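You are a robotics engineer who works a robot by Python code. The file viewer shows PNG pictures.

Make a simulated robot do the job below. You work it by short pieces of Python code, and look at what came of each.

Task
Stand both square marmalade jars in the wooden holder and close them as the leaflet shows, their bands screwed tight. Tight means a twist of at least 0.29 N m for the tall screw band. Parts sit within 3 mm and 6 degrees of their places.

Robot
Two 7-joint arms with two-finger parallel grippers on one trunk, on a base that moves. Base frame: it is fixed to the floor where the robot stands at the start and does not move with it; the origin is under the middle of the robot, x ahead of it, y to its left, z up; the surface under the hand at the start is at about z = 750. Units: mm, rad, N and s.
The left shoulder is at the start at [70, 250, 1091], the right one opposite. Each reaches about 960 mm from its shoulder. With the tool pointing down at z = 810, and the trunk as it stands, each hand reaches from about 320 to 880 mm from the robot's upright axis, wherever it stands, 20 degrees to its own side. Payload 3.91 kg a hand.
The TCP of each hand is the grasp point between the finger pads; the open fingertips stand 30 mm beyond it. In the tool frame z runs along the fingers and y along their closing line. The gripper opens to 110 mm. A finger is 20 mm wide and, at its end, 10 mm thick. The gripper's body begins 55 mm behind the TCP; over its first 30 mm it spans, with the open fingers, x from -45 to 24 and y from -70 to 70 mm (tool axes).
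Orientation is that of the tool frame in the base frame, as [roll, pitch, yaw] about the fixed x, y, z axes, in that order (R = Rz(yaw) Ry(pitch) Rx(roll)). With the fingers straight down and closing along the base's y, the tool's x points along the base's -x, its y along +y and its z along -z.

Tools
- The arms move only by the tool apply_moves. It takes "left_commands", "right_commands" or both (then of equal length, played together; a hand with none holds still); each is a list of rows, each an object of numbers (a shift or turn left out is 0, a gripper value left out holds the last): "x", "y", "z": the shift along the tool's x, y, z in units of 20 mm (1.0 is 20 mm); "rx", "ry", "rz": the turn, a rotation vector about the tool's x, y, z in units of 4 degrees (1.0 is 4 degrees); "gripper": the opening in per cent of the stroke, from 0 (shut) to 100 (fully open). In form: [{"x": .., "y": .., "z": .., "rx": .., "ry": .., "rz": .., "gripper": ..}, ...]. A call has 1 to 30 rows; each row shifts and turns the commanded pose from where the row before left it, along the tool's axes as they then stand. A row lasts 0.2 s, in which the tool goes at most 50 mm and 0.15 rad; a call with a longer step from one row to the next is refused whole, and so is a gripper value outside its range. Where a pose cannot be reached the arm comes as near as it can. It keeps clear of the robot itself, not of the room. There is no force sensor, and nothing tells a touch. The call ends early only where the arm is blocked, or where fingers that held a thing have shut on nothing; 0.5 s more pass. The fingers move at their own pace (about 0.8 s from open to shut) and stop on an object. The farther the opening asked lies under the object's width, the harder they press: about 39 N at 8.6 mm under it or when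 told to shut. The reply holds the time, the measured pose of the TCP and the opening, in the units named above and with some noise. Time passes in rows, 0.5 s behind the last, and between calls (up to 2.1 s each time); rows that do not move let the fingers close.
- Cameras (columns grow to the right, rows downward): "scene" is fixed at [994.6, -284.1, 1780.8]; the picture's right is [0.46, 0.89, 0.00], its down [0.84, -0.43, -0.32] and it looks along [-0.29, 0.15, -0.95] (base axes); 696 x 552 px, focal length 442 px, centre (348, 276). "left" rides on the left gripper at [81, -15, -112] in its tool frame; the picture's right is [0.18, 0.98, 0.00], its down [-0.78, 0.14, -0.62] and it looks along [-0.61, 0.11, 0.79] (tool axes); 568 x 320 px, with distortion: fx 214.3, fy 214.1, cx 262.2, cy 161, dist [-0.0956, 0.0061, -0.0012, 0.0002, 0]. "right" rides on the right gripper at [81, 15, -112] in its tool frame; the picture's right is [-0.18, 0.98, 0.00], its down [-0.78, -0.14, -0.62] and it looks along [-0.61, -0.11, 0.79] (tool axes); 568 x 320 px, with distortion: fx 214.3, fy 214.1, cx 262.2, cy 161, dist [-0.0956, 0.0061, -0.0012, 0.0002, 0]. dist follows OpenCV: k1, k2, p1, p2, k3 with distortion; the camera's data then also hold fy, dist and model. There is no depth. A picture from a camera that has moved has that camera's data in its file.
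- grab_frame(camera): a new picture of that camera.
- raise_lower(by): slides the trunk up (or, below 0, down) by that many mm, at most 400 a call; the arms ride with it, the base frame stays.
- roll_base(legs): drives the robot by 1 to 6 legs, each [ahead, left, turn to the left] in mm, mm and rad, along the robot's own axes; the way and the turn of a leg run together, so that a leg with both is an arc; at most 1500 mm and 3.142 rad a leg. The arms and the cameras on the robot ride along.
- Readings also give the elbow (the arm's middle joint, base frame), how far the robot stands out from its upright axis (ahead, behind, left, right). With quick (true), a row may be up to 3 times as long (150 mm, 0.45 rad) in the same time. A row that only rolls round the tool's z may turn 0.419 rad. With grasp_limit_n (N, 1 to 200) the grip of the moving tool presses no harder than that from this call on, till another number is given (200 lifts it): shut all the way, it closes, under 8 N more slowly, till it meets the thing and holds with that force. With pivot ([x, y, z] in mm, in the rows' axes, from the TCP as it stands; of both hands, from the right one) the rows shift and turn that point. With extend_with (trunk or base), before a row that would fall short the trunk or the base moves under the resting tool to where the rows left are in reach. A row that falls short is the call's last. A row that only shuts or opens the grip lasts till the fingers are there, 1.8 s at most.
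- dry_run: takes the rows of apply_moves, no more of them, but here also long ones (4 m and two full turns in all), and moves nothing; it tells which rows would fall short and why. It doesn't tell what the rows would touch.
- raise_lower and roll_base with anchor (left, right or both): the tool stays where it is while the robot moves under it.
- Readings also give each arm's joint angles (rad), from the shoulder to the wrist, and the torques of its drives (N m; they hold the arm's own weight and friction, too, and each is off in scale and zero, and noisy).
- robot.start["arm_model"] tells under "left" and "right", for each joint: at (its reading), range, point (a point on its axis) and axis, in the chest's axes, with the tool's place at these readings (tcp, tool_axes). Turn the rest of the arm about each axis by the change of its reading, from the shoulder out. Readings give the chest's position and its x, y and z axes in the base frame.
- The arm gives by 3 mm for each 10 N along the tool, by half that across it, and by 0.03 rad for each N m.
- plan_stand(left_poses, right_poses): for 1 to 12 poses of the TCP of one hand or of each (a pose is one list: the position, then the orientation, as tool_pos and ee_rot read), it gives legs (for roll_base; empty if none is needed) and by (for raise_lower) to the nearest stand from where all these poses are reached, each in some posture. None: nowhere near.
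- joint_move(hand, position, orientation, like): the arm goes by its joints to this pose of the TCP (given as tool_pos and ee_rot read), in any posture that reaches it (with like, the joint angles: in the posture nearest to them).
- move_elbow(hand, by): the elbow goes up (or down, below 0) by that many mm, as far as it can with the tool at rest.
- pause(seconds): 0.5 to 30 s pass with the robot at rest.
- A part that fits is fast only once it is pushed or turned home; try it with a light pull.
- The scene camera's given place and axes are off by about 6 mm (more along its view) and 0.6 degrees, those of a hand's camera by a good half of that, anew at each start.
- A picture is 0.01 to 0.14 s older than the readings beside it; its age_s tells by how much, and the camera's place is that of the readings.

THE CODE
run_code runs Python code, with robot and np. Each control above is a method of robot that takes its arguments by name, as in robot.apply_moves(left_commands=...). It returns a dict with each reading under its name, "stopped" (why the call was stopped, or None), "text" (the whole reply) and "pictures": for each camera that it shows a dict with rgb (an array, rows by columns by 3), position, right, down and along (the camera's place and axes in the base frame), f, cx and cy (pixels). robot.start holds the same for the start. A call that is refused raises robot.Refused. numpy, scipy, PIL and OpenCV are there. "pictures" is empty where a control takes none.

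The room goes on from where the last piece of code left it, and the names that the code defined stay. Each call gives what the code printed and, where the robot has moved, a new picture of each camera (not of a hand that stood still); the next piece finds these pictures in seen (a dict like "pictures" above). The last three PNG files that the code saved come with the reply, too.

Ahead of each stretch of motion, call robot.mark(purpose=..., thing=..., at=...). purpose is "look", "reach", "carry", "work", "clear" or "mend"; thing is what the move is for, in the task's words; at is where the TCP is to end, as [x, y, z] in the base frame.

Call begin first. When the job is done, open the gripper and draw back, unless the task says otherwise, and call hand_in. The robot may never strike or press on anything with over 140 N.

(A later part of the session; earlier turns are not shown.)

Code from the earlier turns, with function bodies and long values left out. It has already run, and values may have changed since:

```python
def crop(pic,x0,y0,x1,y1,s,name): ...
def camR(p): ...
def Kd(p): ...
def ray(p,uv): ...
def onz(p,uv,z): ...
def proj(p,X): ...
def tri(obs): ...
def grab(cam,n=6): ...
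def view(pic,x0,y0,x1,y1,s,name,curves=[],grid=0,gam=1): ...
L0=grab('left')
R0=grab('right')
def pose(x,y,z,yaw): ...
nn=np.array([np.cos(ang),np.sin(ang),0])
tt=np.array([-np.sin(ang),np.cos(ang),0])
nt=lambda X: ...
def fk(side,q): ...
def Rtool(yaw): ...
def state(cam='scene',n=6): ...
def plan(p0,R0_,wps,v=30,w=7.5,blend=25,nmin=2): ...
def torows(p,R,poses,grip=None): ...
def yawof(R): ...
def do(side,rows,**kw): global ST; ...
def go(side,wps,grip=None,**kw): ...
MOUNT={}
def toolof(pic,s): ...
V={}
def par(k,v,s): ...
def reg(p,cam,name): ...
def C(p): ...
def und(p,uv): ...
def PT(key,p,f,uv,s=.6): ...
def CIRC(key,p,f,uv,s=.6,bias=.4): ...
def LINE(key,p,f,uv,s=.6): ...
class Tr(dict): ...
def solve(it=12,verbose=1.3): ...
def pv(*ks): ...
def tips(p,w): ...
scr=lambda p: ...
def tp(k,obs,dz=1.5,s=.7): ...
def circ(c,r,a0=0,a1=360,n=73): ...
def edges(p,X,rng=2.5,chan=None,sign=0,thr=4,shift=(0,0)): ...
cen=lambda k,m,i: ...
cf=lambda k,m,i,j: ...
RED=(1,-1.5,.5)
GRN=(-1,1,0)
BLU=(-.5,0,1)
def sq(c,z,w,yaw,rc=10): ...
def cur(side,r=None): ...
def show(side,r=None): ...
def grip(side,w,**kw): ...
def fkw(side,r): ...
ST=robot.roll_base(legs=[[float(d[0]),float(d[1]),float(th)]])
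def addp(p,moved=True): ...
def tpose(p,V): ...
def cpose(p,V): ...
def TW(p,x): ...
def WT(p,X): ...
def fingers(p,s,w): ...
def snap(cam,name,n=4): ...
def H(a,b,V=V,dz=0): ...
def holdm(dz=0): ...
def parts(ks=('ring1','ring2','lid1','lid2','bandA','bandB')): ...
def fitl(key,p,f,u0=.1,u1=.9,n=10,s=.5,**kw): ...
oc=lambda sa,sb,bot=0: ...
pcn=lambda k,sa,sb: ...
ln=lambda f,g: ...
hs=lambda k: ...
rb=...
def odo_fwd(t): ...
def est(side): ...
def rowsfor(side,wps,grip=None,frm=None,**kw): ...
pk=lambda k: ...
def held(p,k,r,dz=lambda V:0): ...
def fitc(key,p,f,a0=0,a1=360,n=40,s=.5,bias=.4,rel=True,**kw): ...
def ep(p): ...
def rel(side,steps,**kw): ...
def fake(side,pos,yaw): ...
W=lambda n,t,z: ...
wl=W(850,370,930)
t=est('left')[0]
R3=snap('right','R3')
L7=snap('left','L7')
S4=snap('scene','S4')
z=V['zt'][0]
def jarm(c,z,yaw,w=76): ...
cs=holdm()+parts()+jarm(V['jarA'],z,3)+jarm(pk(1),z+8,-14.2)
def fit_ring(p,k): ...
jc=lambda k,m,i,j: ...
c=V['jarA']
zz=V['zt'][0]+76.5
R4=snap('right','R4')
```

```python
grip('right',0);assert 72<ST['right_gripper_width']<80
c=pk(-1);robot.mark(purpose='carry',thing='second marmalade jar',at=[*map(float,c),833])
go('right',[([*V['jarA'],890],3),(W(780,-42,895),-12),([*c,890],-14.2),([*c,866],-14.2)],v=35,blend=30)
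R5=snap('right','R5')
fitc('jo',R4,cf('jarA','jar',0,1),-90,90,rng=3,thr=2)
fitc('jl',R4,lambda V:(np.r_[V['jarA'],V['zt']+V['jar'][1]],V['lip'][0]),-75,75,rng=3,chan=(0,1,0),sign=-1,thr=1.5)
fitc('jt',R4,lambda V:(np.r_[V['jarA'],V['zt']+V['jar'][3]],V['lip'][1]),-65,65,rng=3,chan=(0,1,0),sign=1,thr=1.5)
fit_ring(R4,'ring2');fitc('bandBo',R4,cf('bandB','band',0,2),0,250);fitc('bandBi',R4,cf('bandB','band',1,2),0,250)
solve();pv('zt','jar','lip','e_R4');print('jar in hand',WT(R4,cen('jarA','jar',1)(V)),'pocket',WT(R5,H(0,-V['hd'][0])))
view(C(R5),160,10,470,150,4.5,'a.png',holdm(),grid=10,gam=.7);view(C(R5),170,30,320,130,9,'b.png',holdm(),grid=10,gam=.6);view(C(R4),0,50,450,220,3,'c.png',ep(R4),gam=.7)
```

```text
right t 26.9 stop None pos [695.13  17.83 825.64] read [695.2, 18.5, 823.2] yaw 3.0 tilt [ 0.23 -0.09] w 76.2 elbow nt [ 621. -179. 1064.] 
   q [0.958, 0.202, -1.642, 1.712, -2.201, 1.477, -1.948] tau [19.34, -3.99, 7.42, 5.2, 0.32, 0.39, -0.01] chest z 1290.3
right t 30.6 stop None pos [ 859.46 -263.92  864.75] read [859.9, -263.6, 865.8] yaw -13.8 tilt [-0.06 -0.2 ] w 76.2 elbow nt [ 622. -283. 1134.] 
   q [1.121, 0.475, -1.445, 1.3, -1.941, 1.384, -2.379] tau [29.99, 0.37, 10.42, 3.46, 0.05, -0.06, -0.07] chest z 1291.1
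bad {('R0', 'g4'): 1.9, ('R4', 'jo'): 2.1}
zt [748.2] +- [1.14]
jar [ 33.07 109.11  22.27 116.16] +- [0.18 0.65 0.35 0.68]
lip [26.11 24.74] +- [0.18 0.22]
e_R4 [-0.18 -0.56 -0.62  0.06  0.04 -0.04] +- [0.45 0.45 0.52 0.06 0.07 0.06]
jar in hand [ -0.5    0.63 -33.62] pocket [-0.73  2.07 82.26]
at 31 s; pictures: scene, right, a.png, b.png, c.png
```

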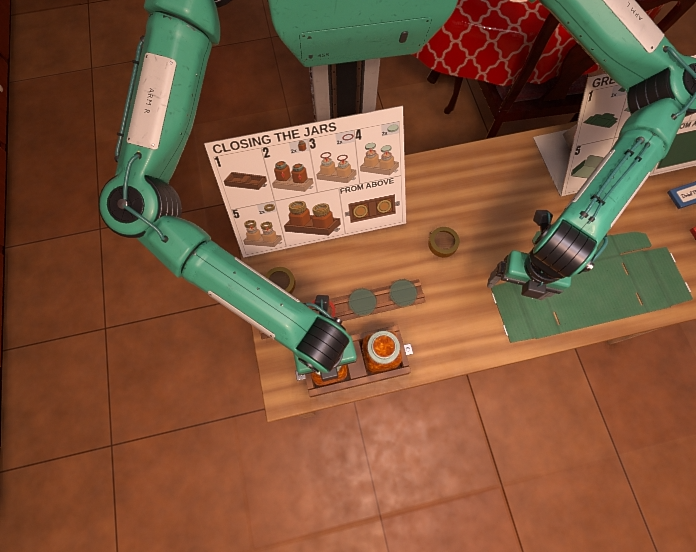

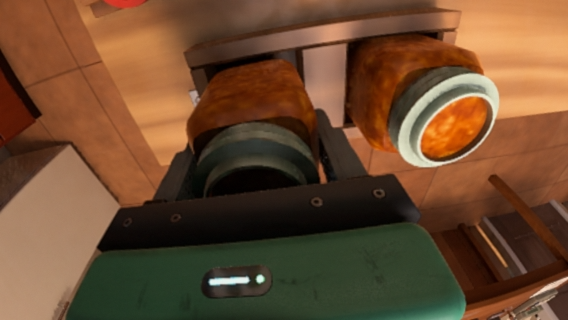

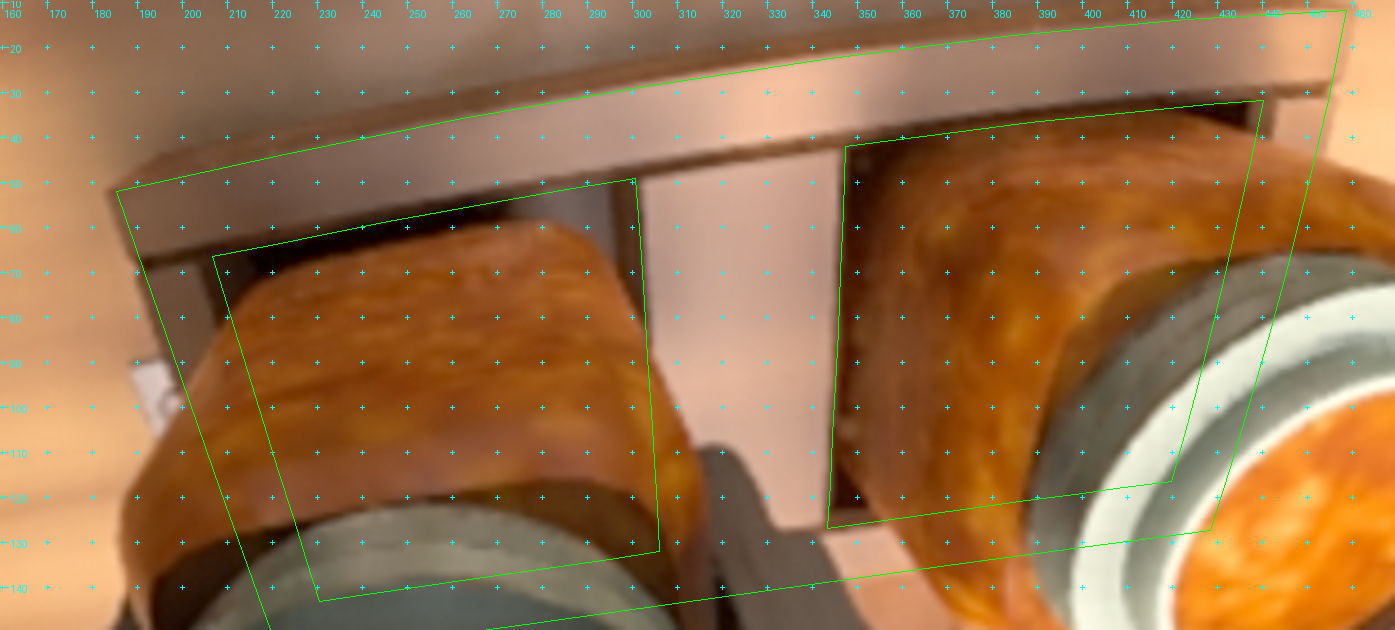

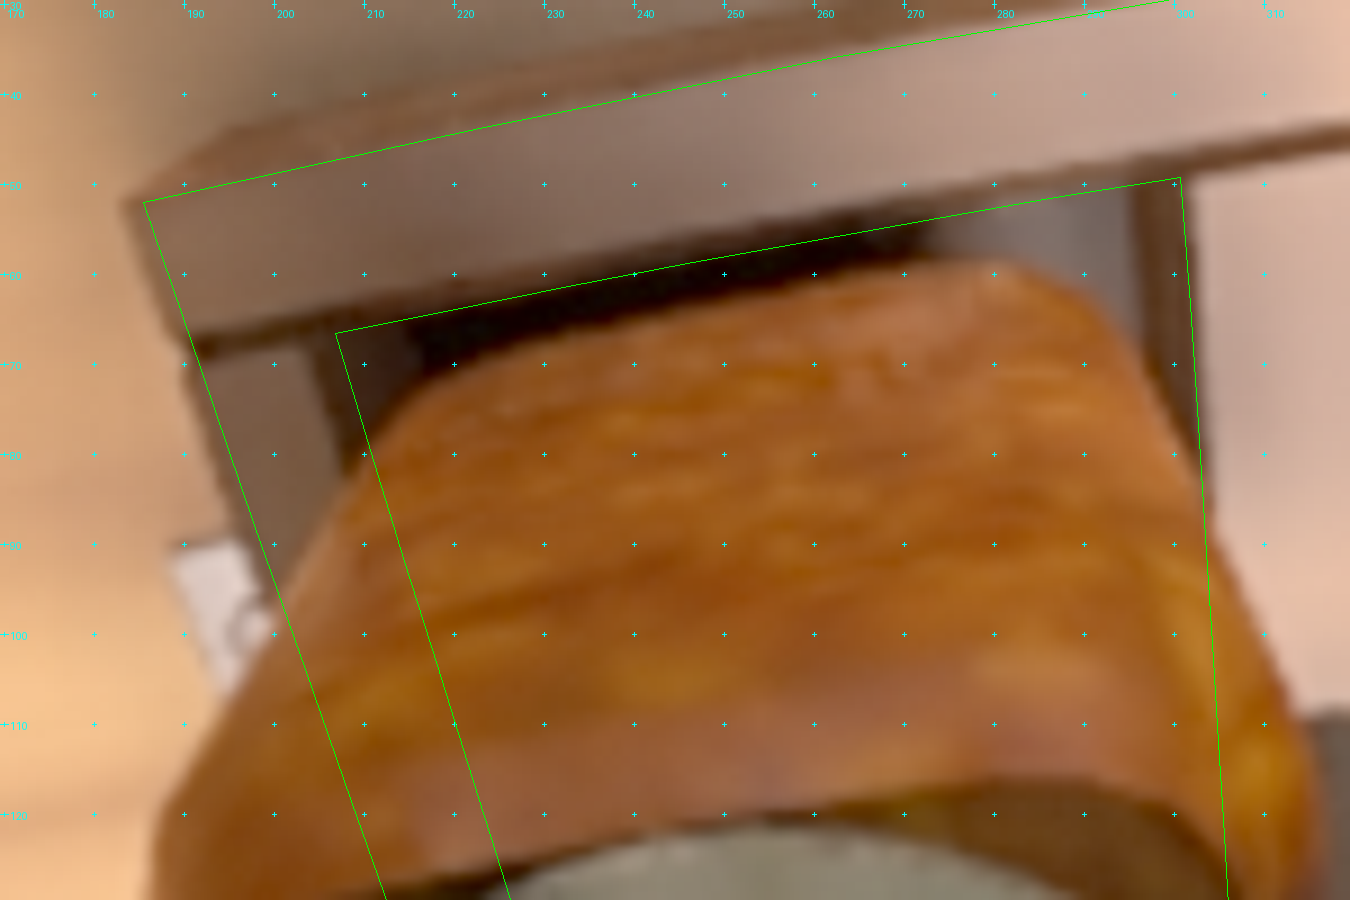

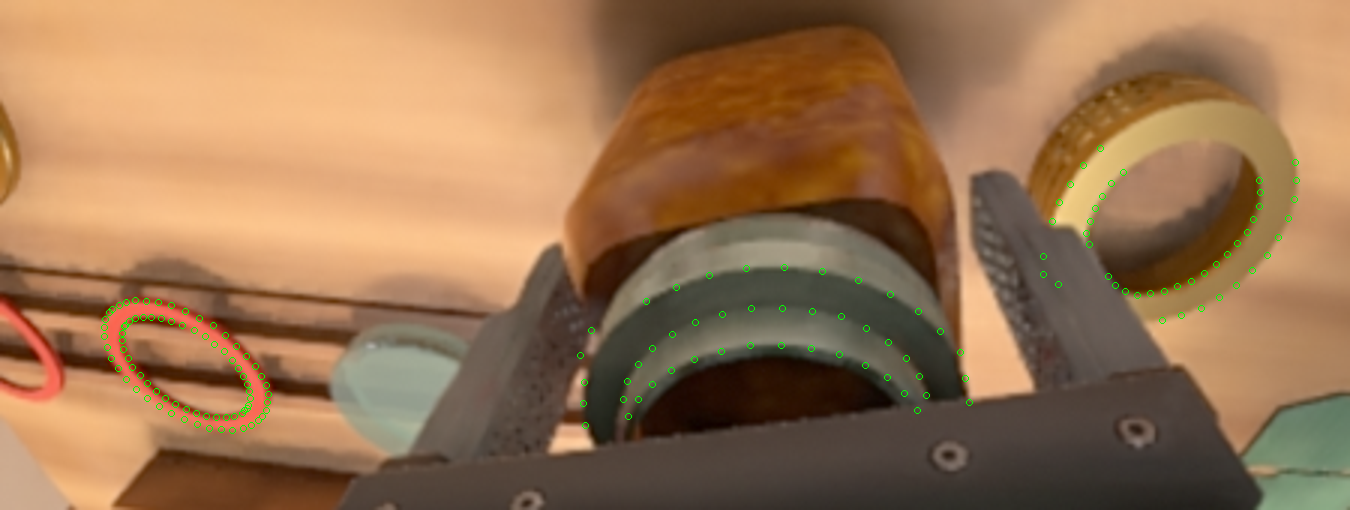

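```python
p=R5
fitc('jo',R4,cf('jarA','jar',0,1),-60,60,rng=3,chan=(0,1,0),sign=1,thr=2)
PT('o--',p,oc(-1,-1),(183.5,52));PT('o-+',p,oc(-1,1),(460.3,11.7),1)
PT('p1',p,pcn(-1,-1,-1),(205.2,66));PT('p2',p,pcn(-1,-1,1),(300.5,48.3));PT('p3',p,pcn(1,-1,-1),(347.5,41.5));PT('p4',p,pcn(1,-1,1),(441.5,31),.8);PT('p5',p,pcn(1,1,-1),(343.2,126.5),.8)
fitc('J2o',p,jc('J2','jar',0,1),chan=(0,1,0),sign=-1,bias=1,rng=4,thr=8);fitc('J2i',p,jc('J2','jar',2,3),chan=(0,0,1),sign=1,bias=1,rng=4,thr=8)
solve();pv('J2','jar','hd','fl','e_R5');d=WT(R5,H(0,-V['hd'][0]));jh=WT(R4,cen('jarA','jar',1)(V));print(d,jh)
view(C(R5),380,50,520,180,7,'b.png',ep(R5)+[circ(*jc('J2','jar',0,1)(V)),circ(*jc('J2','jar',2,3)(V)),circ(*jc('J2','lip',0,1)(V))])
dz=d[2]+V['hd'][4]-V['fl'][0]-(jh[2]+V['jar'][1])+2;print(dz)
assert abs(d[0])<3 and abs(d[1])<3.5 and 30<dz<37
f=np.array([3,5,6,7,6,4,2.3]);f*=(dz-1.5)/f.sum()
rel('right',[(d[0]-jh[0],d[1],1.5,.4)]+[(0,0,x) for x in f])
R6=snap('right','R6');view(C(R6),130,0,568,230,3,'a.png',holdm(),gam=.7);print(WT(R6,H(0,-V['hd'][0])))
```

```text
bad {('R0', 'g4'): 1.9, ('L5', 'p6'): 1.4}
J2 [ 889.47 -145.69] +- [0.87 0.76]
jar [ 32.88 109.53  22.62 116.34] +- [0.16 0.64 0.23 0.65]
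hd [ 59.79  40.45 114.35  55.36  35.26] +- [0.2  0.14 0.31 0.25 0.68]
fl [7.87] +- [0.52]
e_R5 [ 0.61  0.12 -0.38 -0.02  0.02 -0.01] +- [0.46 0.48 0.51 0.07 0.08 0.07]
[-0.06  1.59 81.6 ] [ -0.34   0.73 -33.99]
35.459493583404026
right t 32.5 stop None pos [ 860.45 -262.45  832.56] read [861.4, -260.9, 833.5] yaw -14.7 tilt [ 0.15 -0.11] w 76.2 elbow nt [ 622. -271. 1121.] 
   q [1.084, 0.447, -1.461, 1.237, -1.96, 1.328, -2.386] tau [26.04, 0.25, 8.8, 3.42, 0.32, -0.24, -0.03] chest z 1291.0
[ 0.26 -0.78 49.74]
at 32 s; pictures: scene, right, b.png, a.png
```

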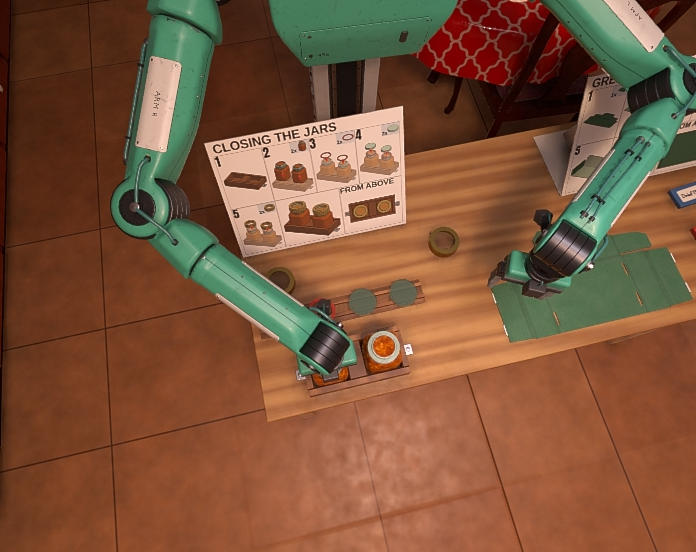

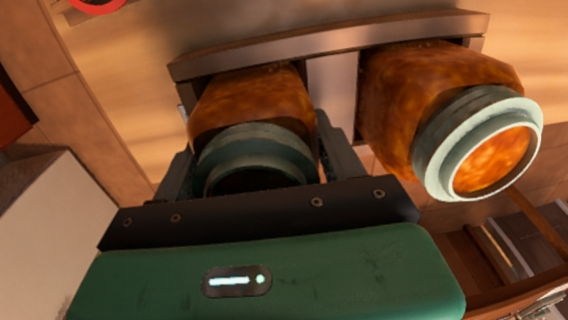

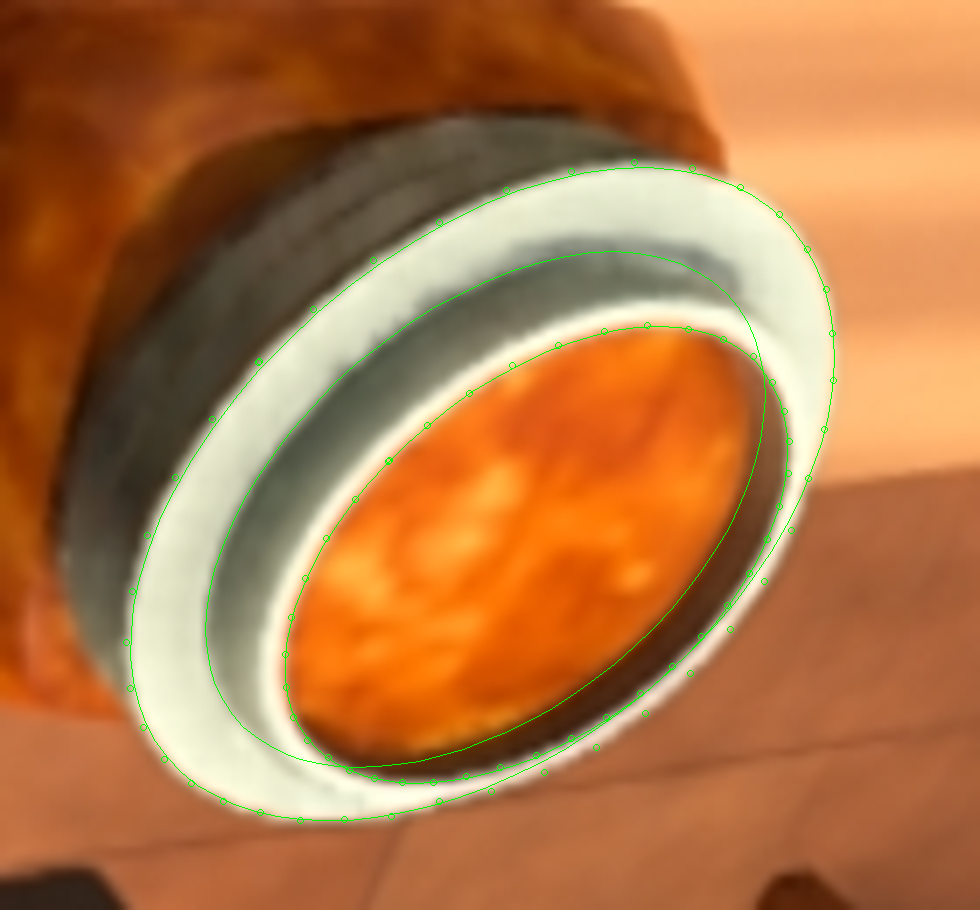

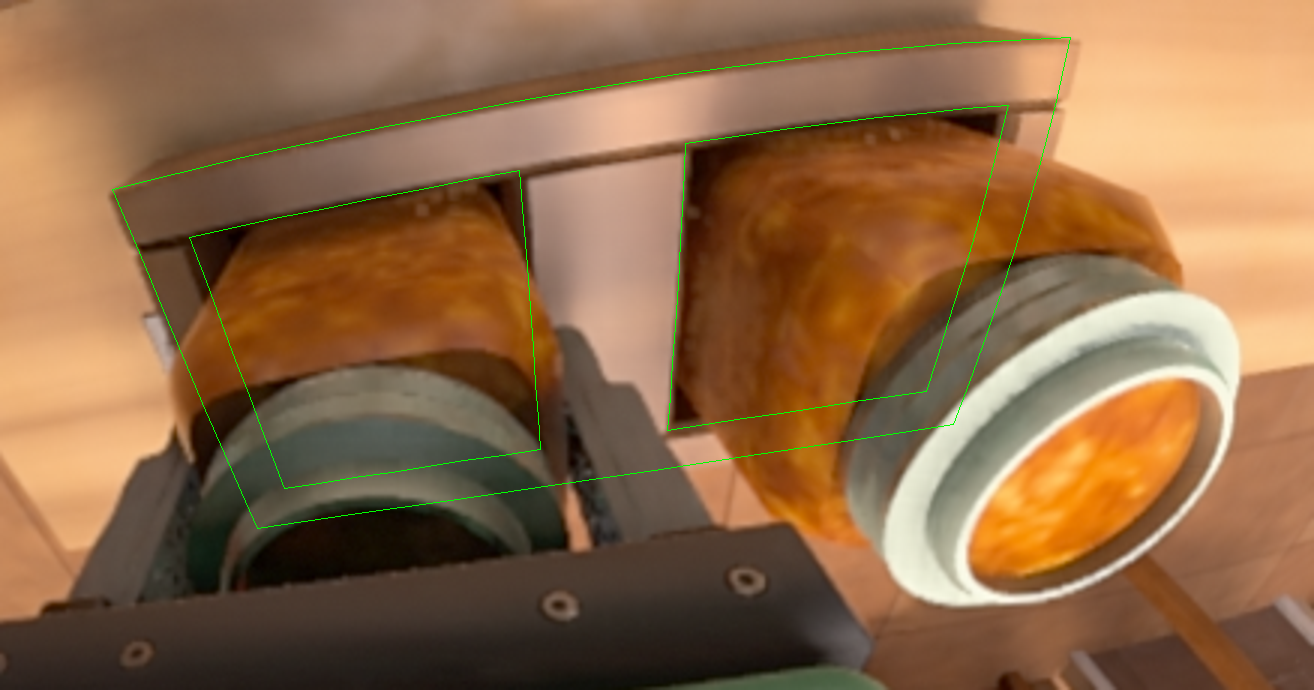

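```python
YR=-104.2
c=V['ring1'];t=est('right')[0]
robot.mark(purpose='clear',thing='second marmalade jar',at=[float(t[0]),float(t[1]),930])
grip('right',88)
robot.mark(purpose='reach',thing='rubber ring',at=[*map(float,c),790])
go('right',[([t[0],t[1],925],-14.5),(W(790,-118,915),-80),([*c,850],YR),([*c,815],YR)],v=35,w=8,blend=18)
R7=snap('right','R7');S5=snap('scene','S5');L8=snap('left','L8')
fitc('J2o',R6,jc('J2','jar',0,1),-110,110,chan=(0,1,0),sign=-1,bias=1,rng=4,thr=8);fitc('J2i',R6,jc('J2','jar',2,3),chan=(0,0,1),sign=1,bias=1,rng=4,thr=8)
fitc('J2t',R6,jc('J2','lip',1,3),[(-70,70),(135,225)],chan=(0,1,0),sign=-1,bias=1,rng=4,thr=8)
fitc('J2o',R5,jc('J2','jar',0,1),-130,130,chan=(0,1,0),sign=-1,bias=1,rng=4,thr=8)
fitc('J1o',S5,jc('J1','jar',0,1),80,280,chan=BLU,sign=-1);fitc('J1i',S5,jc('J1','jar',2,3),-90,90,chan=BLU,sign=1)
for it in range(2): fit_ring(R7,'ring1');solve()
pv('zt','ring','rb','ring1','J1','J2','jar','lip','e_R7');print(WT(R7,rb('ring1',0)(V)[0]))
view(C(R7),130,20,410,220,5,'a.png',ep(R7)+parts()+fingers(R7,'right',88),gam=.8)
cs=holdm()+jarm(V['J1'],z+8,-14.2)+jarm(V['J2'],z+8,-14.2)
view(C(S5),285,290,440,405,8,'c.png',cs+ep(S5));view(C(L8),0,120,150,260,7,'b.png',cs[5:7]+cs[9:])
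```

```text
right t 33.0 stop None pos [ 859.79 -261.68  830.06] read [861.7, -262.8, 830.0] yaw -14.7 tilt [ 0.03 -0.21] w 88.1 elbow nt [ 618. -269. 1119.] 
   q [1.082, 0.445, -1.461, 1.232, -1.962, 1.326, -2.388] tau [25.57, 1.68, 8.15, 3.33, 0.12, 0.07, 0.01] chest z 1291.0
right t 37.0 stop None pos [ 710.19 -317.47  814.09] read [709.8, -317.4, 815.0] yaw -104.0 tilt [-0.02  0.4 ] w 88.1 elbow nt [ 503. -383. 1095.] 
   q [0.829, 0.799, -1.304, 1.684, -2.105, 1.346, -0.766] tau [18.69, 6.37, 8.16, 4.69, 0.06, -0.03, -0.05] chest z 1290.8
bad {('R0', 'g4'): 1.9, ('L5', 'p6'): 1.4}
bad {('R0', 'g4'): 1.9, ('L5', 'p6'): 1.4}
zt [749.] +- [1.04]
ring [32.96 25.99 16.78] +- [0.13 0.12 0.65]
rb [14.91] +- [0.64]
ring1 [ 711.61 -317.87] +- [0.8  0.66]
J1 [ 860.83 -261.63] +- [0.93 0.77]
J2 [ 889.02 -145.81] +- [0.75 0.7 ]
jar [ 32.96 109.37  22.81 116.4 ] +- [0.14 0.63 0.16 0.63]
lip [26.07 24.66] +- [0.17 0.17]
e_R7 [ 1.1  -0.26 -0.93 -0.   -0.01  0.  ] +- [0.58 0.5  0.64 0.08 0.08 0.08]
[-0.61 -0.05 49.68]
at 37 s; pictures: scene, right, a.png, c.png, b.png
```

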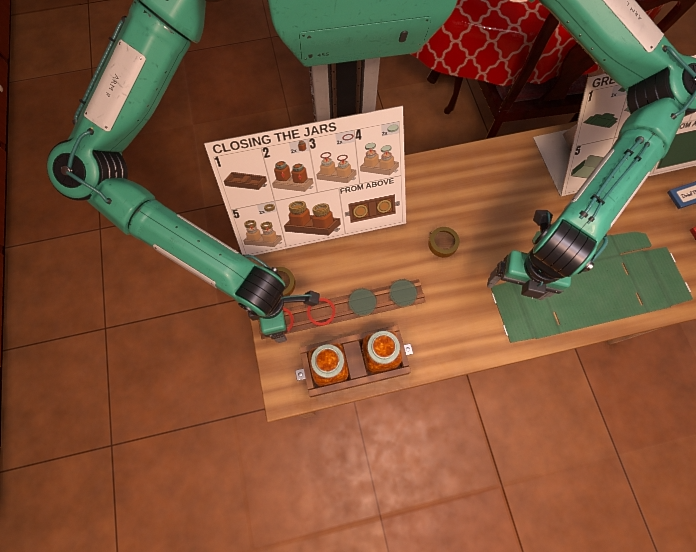

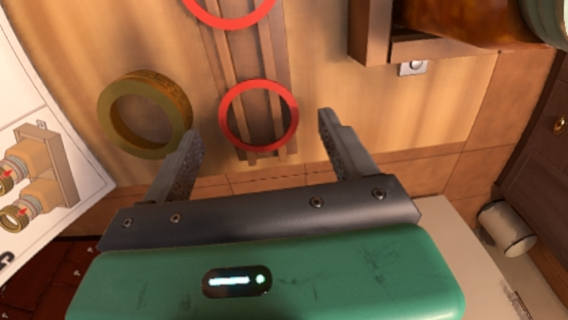

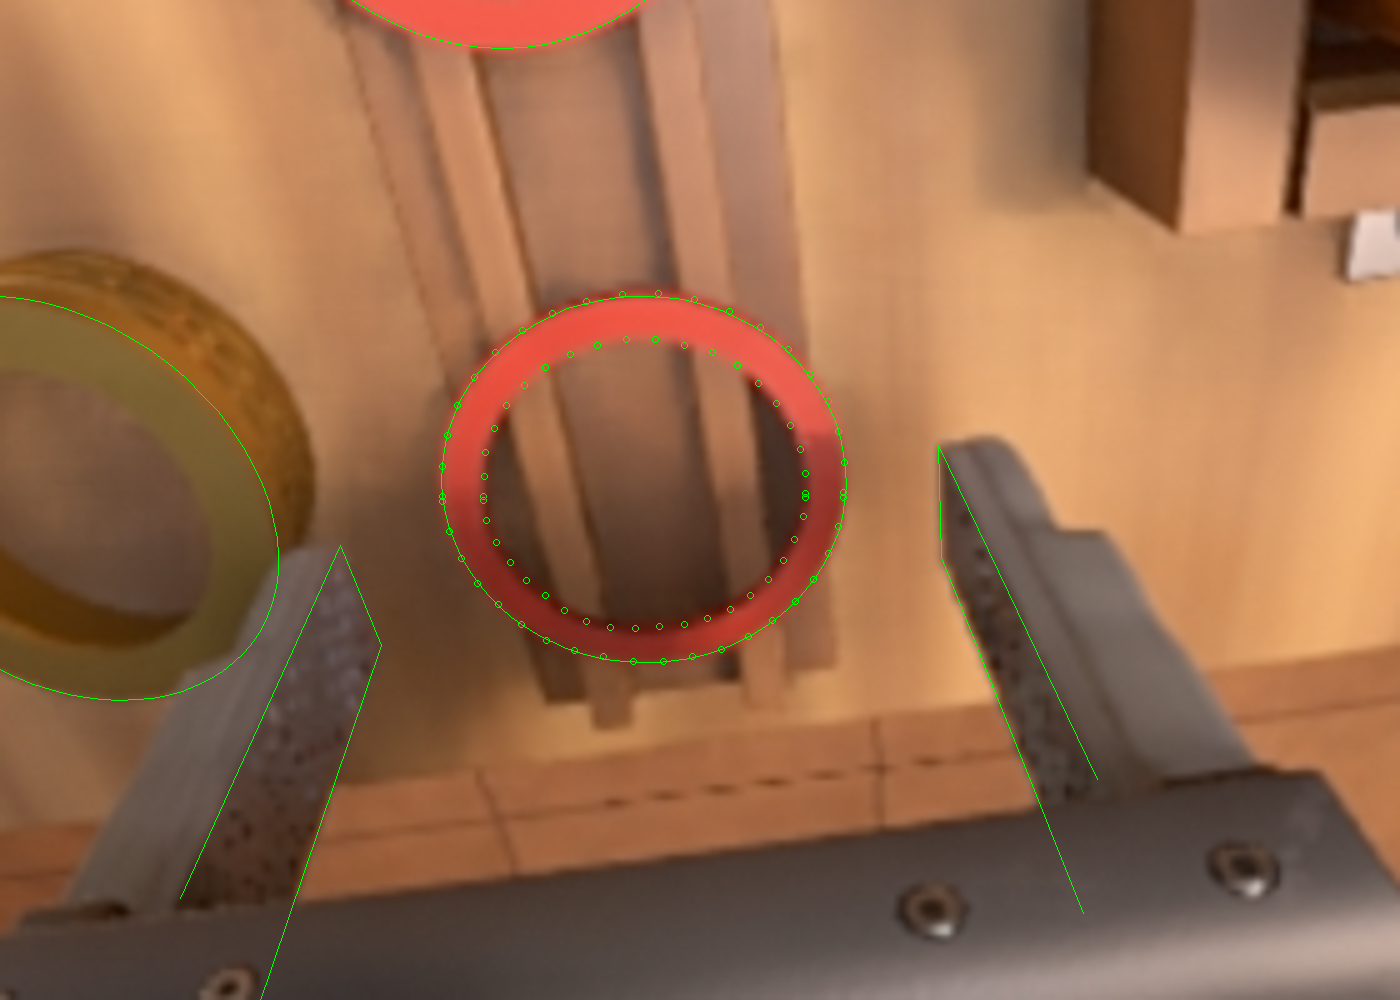

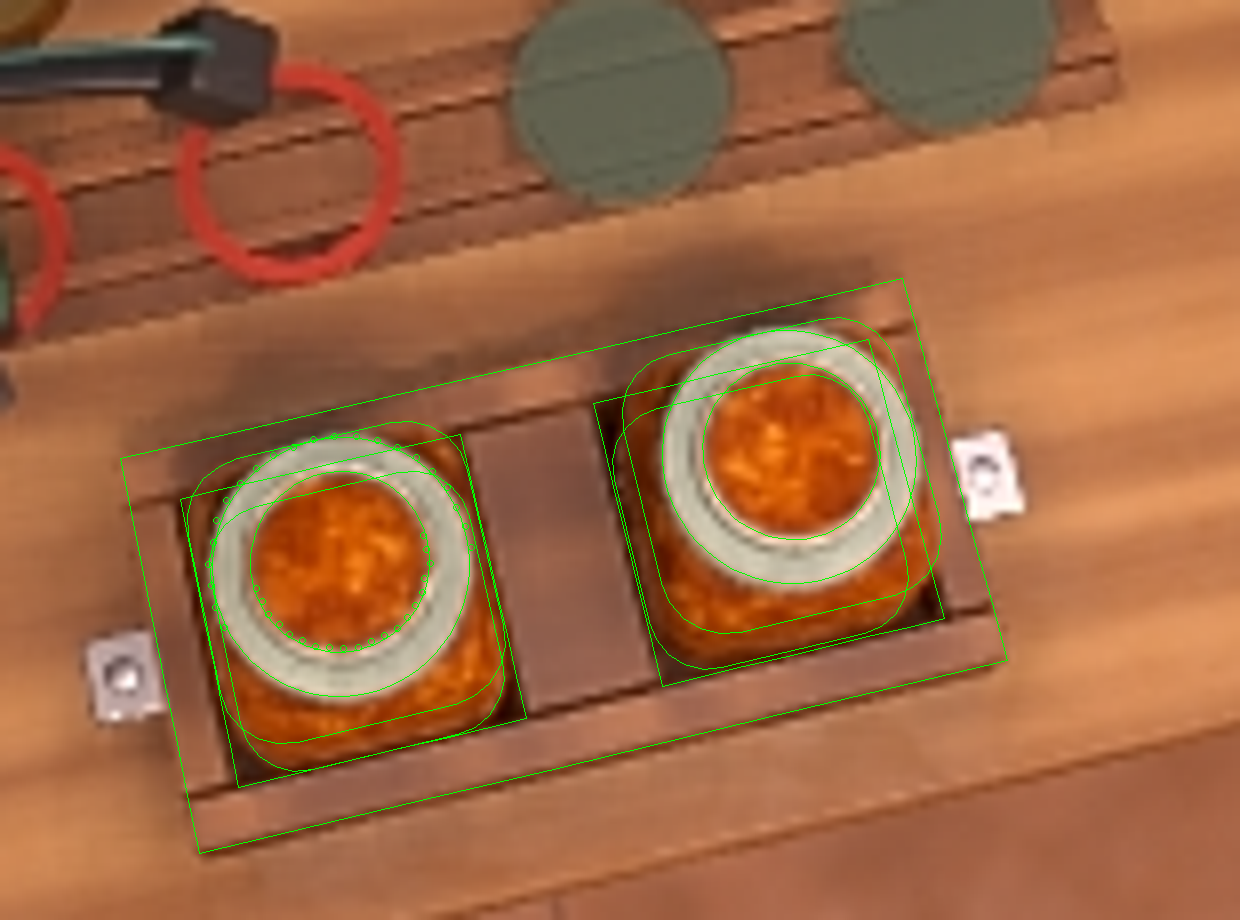

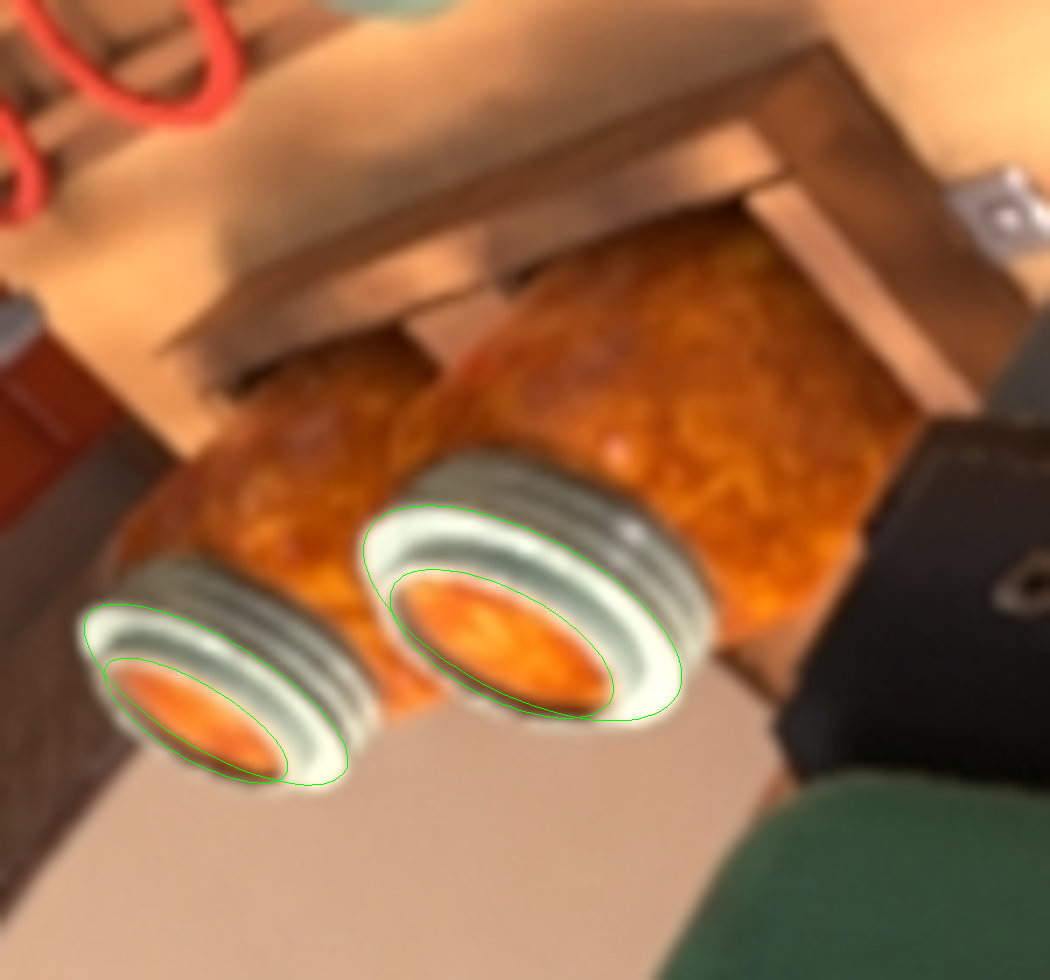

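```python
d=WT(R7,rb('ring1',0)(V)[0]);dz=d[2]-27.3
def down(side,dx,dy,dz,grip=None,prof=(.2,.3,.3,.15,.05),rz=0,**kw):
    rows=[dict(z=float(dz*f)/20) for f in prof];rows[0].update(x=float(dx)/20,y=float(dy)/20,rz=float(rz)/4)
    if grip: rows[0]['gripper']=grip/1.1
    return do(side,rows,**kw)
down('right',d[0],d[1],dz,grip=77)
R8=snap('right','R8')
def fit_ring2(p,k,ft=None,fb=None):
    ft=ft or (lambda i:cf(k,'ring',i,2));fb=fb or (lambda i:rb(k,i))
    fitc(k+'o',p,ft(0),115,245,chan=RED,sign=-1,rng=3,thr=8);fitc(k+'i',p,ft(1),-90,90,chan=RED,sign=1,rng=3,thr=8)
    fitc(k+'ob',p,fb(0),-65,65,chan=RED,sign=-1,rng=3,thr=8);fitc(k+'ib',p,fb(1),90,270,chan=RED,sign=1,rng=3,thr=8)
for it in range(2):
    fit_ring2(R8,'ring1');fitc('bandAo',R7,cf('bandA','band',0,2),-10,270);fitc('bandAi',R7,cf('bandA','band',1,2));solve()
pv('ring','rb','c_right','e_R8');print(WT(R8,rb('ring1',0)(V)[0]))
view(C(R8),160,80,370,220,6.5,'a.png',ep(R8)+parts()+fingers(R8,'right',77),gam=.8)
```

```text
right t 38.9 stop None pos [ 709.54 -317.11  792.76] read [711.0, -316.9, 791.1] yaw -104.0 tilt [-0.08  0.45] w 77.4 elbow nt [ 503. -375. 1093.] 
   q [0.806, 0.778, -1.314, 1.639, -2.122, 1.309, -0.78] tau [19.0, 5.7, 7.61, 4.43, -0.05, -0.01, 0.01] chest z 1290.7
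bad {('R0', 'g4'): 1.9, ('L5', 'p6'): 1.4}
bad {('R0', 'g4'): 1.9, ('L5', 'p6'): 1.4}
ring [32.93 26.08 16.82] +- [0.12 0.11 0.62]
rb [15.05] +- [0.62]
c_right [ 2.44 -0.17  2.06  0.49 -0.14 -0.16] +- [0.22 0.4  0.81 0.08 0.06 0.06]
e_R8 [ 0.74 -0.69 -0.54  0.   -0.    0.  ] +- [0.49 0.46 0.6  0.08 0.08 0.08]
[-0.25 -0.3  26.98]
at 39 s; pictures: scene, right, a.png
```

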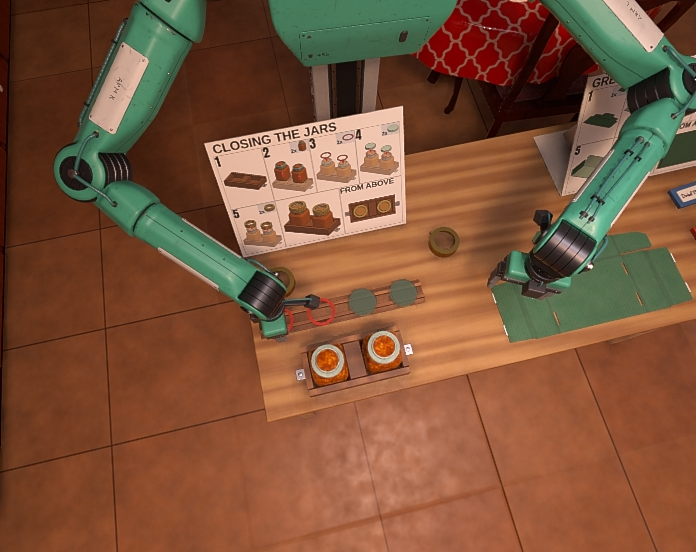

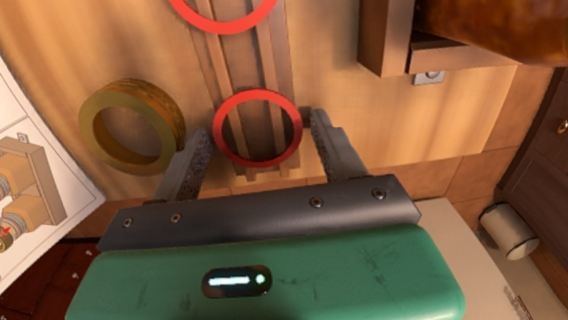

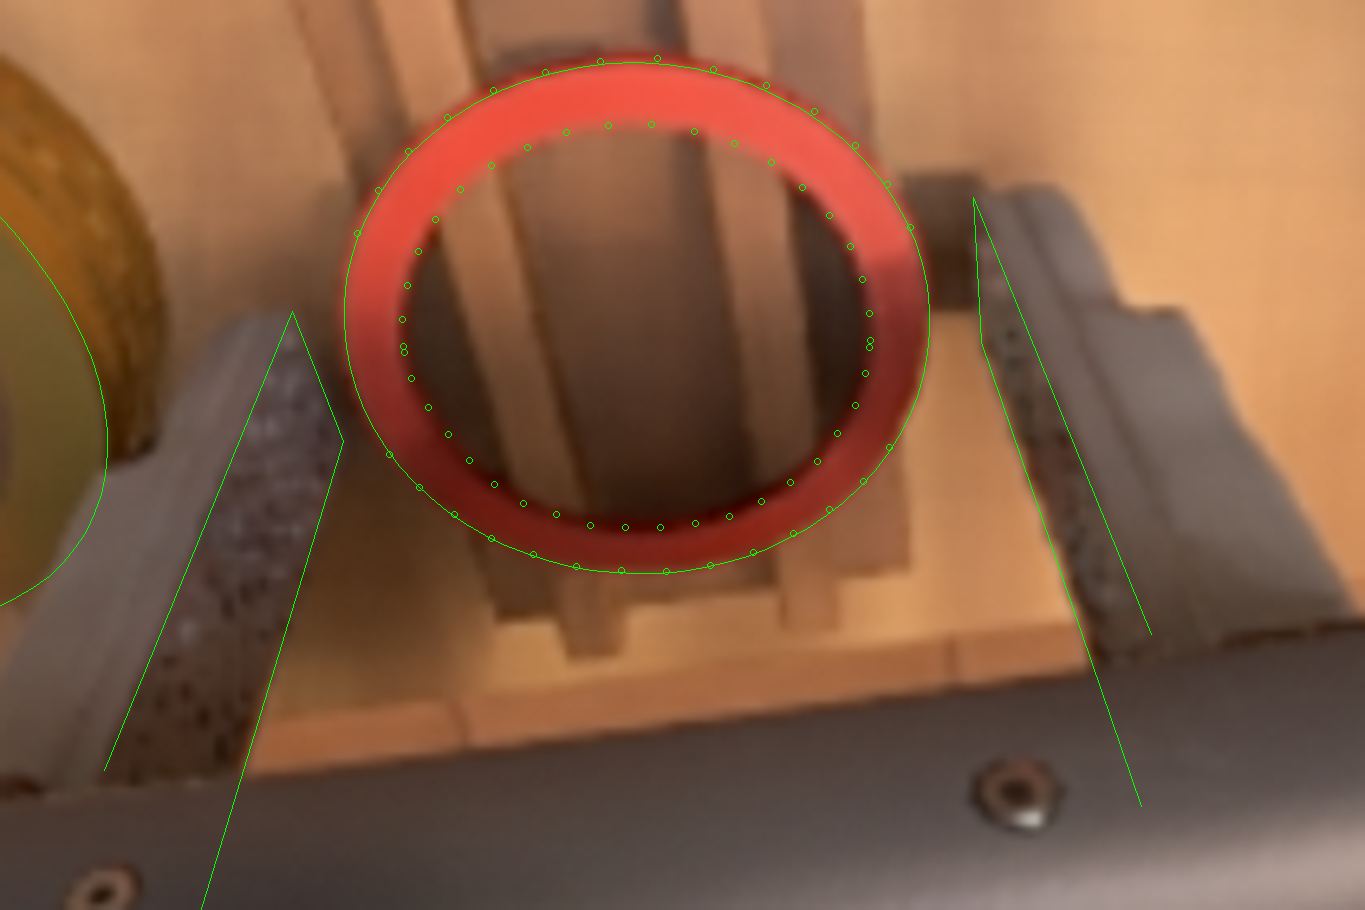

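```python
grip('right',61.5,grasp_limit_n=14)
R9=snap('right','R9');view(C(R9),160,80,370,220,6.5,'a.png',fingers(R9,'right',ST['right_gripper_width']),gam=.8)
```

```text
right t 40.1 stop None pos [ 709.4  -317.56  793.21] read [710.8, -317.4, 791.6] yaw -104.0 tilt [0.   0.37] w 64.3 elbow nt [ 506. -377. 1088.] 
   q [0.806, 0.78, -1.314, 1.641, -2.124, 1.309, -0.778] tau [19.11, 5.36, 8.16, 4.36, 0.0, -0.05, -0.03] chest z 1290.8
at 40 s; pictures: scene, right, a.png
```

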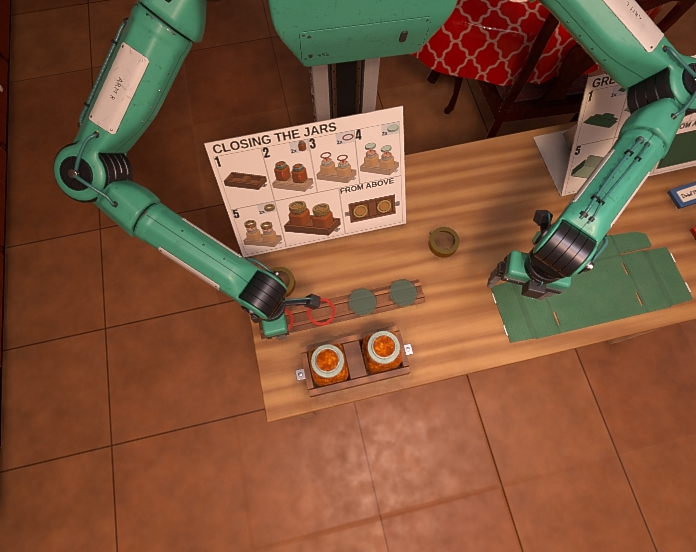

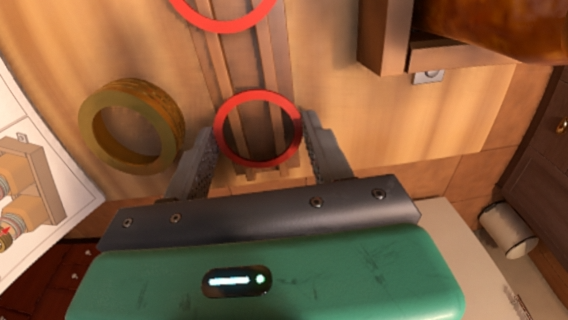

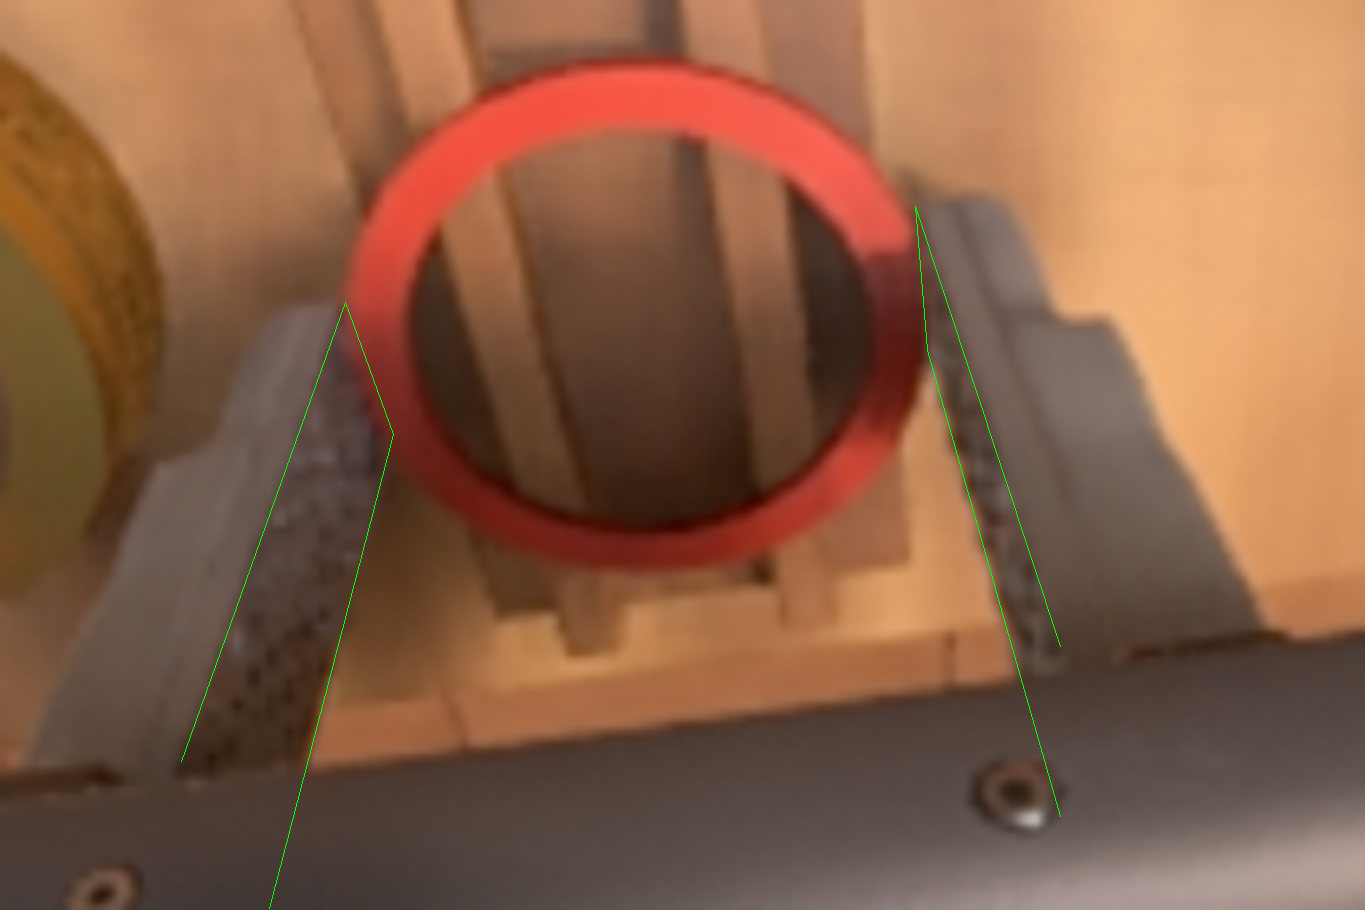

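```python
c=V['J1'];zr=(V['zt']+V['fl']+V['jar'][1])[0];print(zr)
robot.mark(purpose='carry',thing='rubber ring',at=[*map(float,c),float(zr+31)])
go('right',[([*V['ring1'],850],YR),(W(790,-118,925),YR),([*c,925],YR),([*c,910],YR)],v=32,blend=15)
R10=snap('right','R10');L9=snap('left','L9')
def jtop(k): return [circ(*jc(k,'jar',0,1)(V)),circ(*jc(k,'jar',2,3)(V)),circ(*jc(k,'lip',1,3)(V))]
def hc(p,x,r): return circ(TW(p,x),r)
view(C(R10),160,60,370,200,6.5,'a.png',jtop('J1')+[hc(R10,[-.3,0,25.3],33)],gam=.8);view(C(R10),160,60,370,200,6.5,'b.png',gam=.8);view(C(L9),0,160,130,290,8,'c.png',[hc(R10,[-.3,0,25.3],33)])
print(WT(R10,jc('J1','jar',0,1)(V)[0]))
```

```text
866.7916399709437
right t 42.7 stop None pos [ 860.67 -261.46  909.49] read [861.7, -261.1, 908.2] yaw -104.5 tilt [-0.37 -0.2 ] w 64.0 elbow nt [ 613. -280. 1126.] 
   q [1.077, 0.475, -1.267, 1.358, -2.011, 1.539, -0.808] tau [25.26, 1.66, 8.38, 3.99, -0.06, -0.13, 0.05] chest z 1289.3
[-0.41 -0.95 42.02]
at 43 s; pictures: scene, right, a.png, b.png, c.png
```

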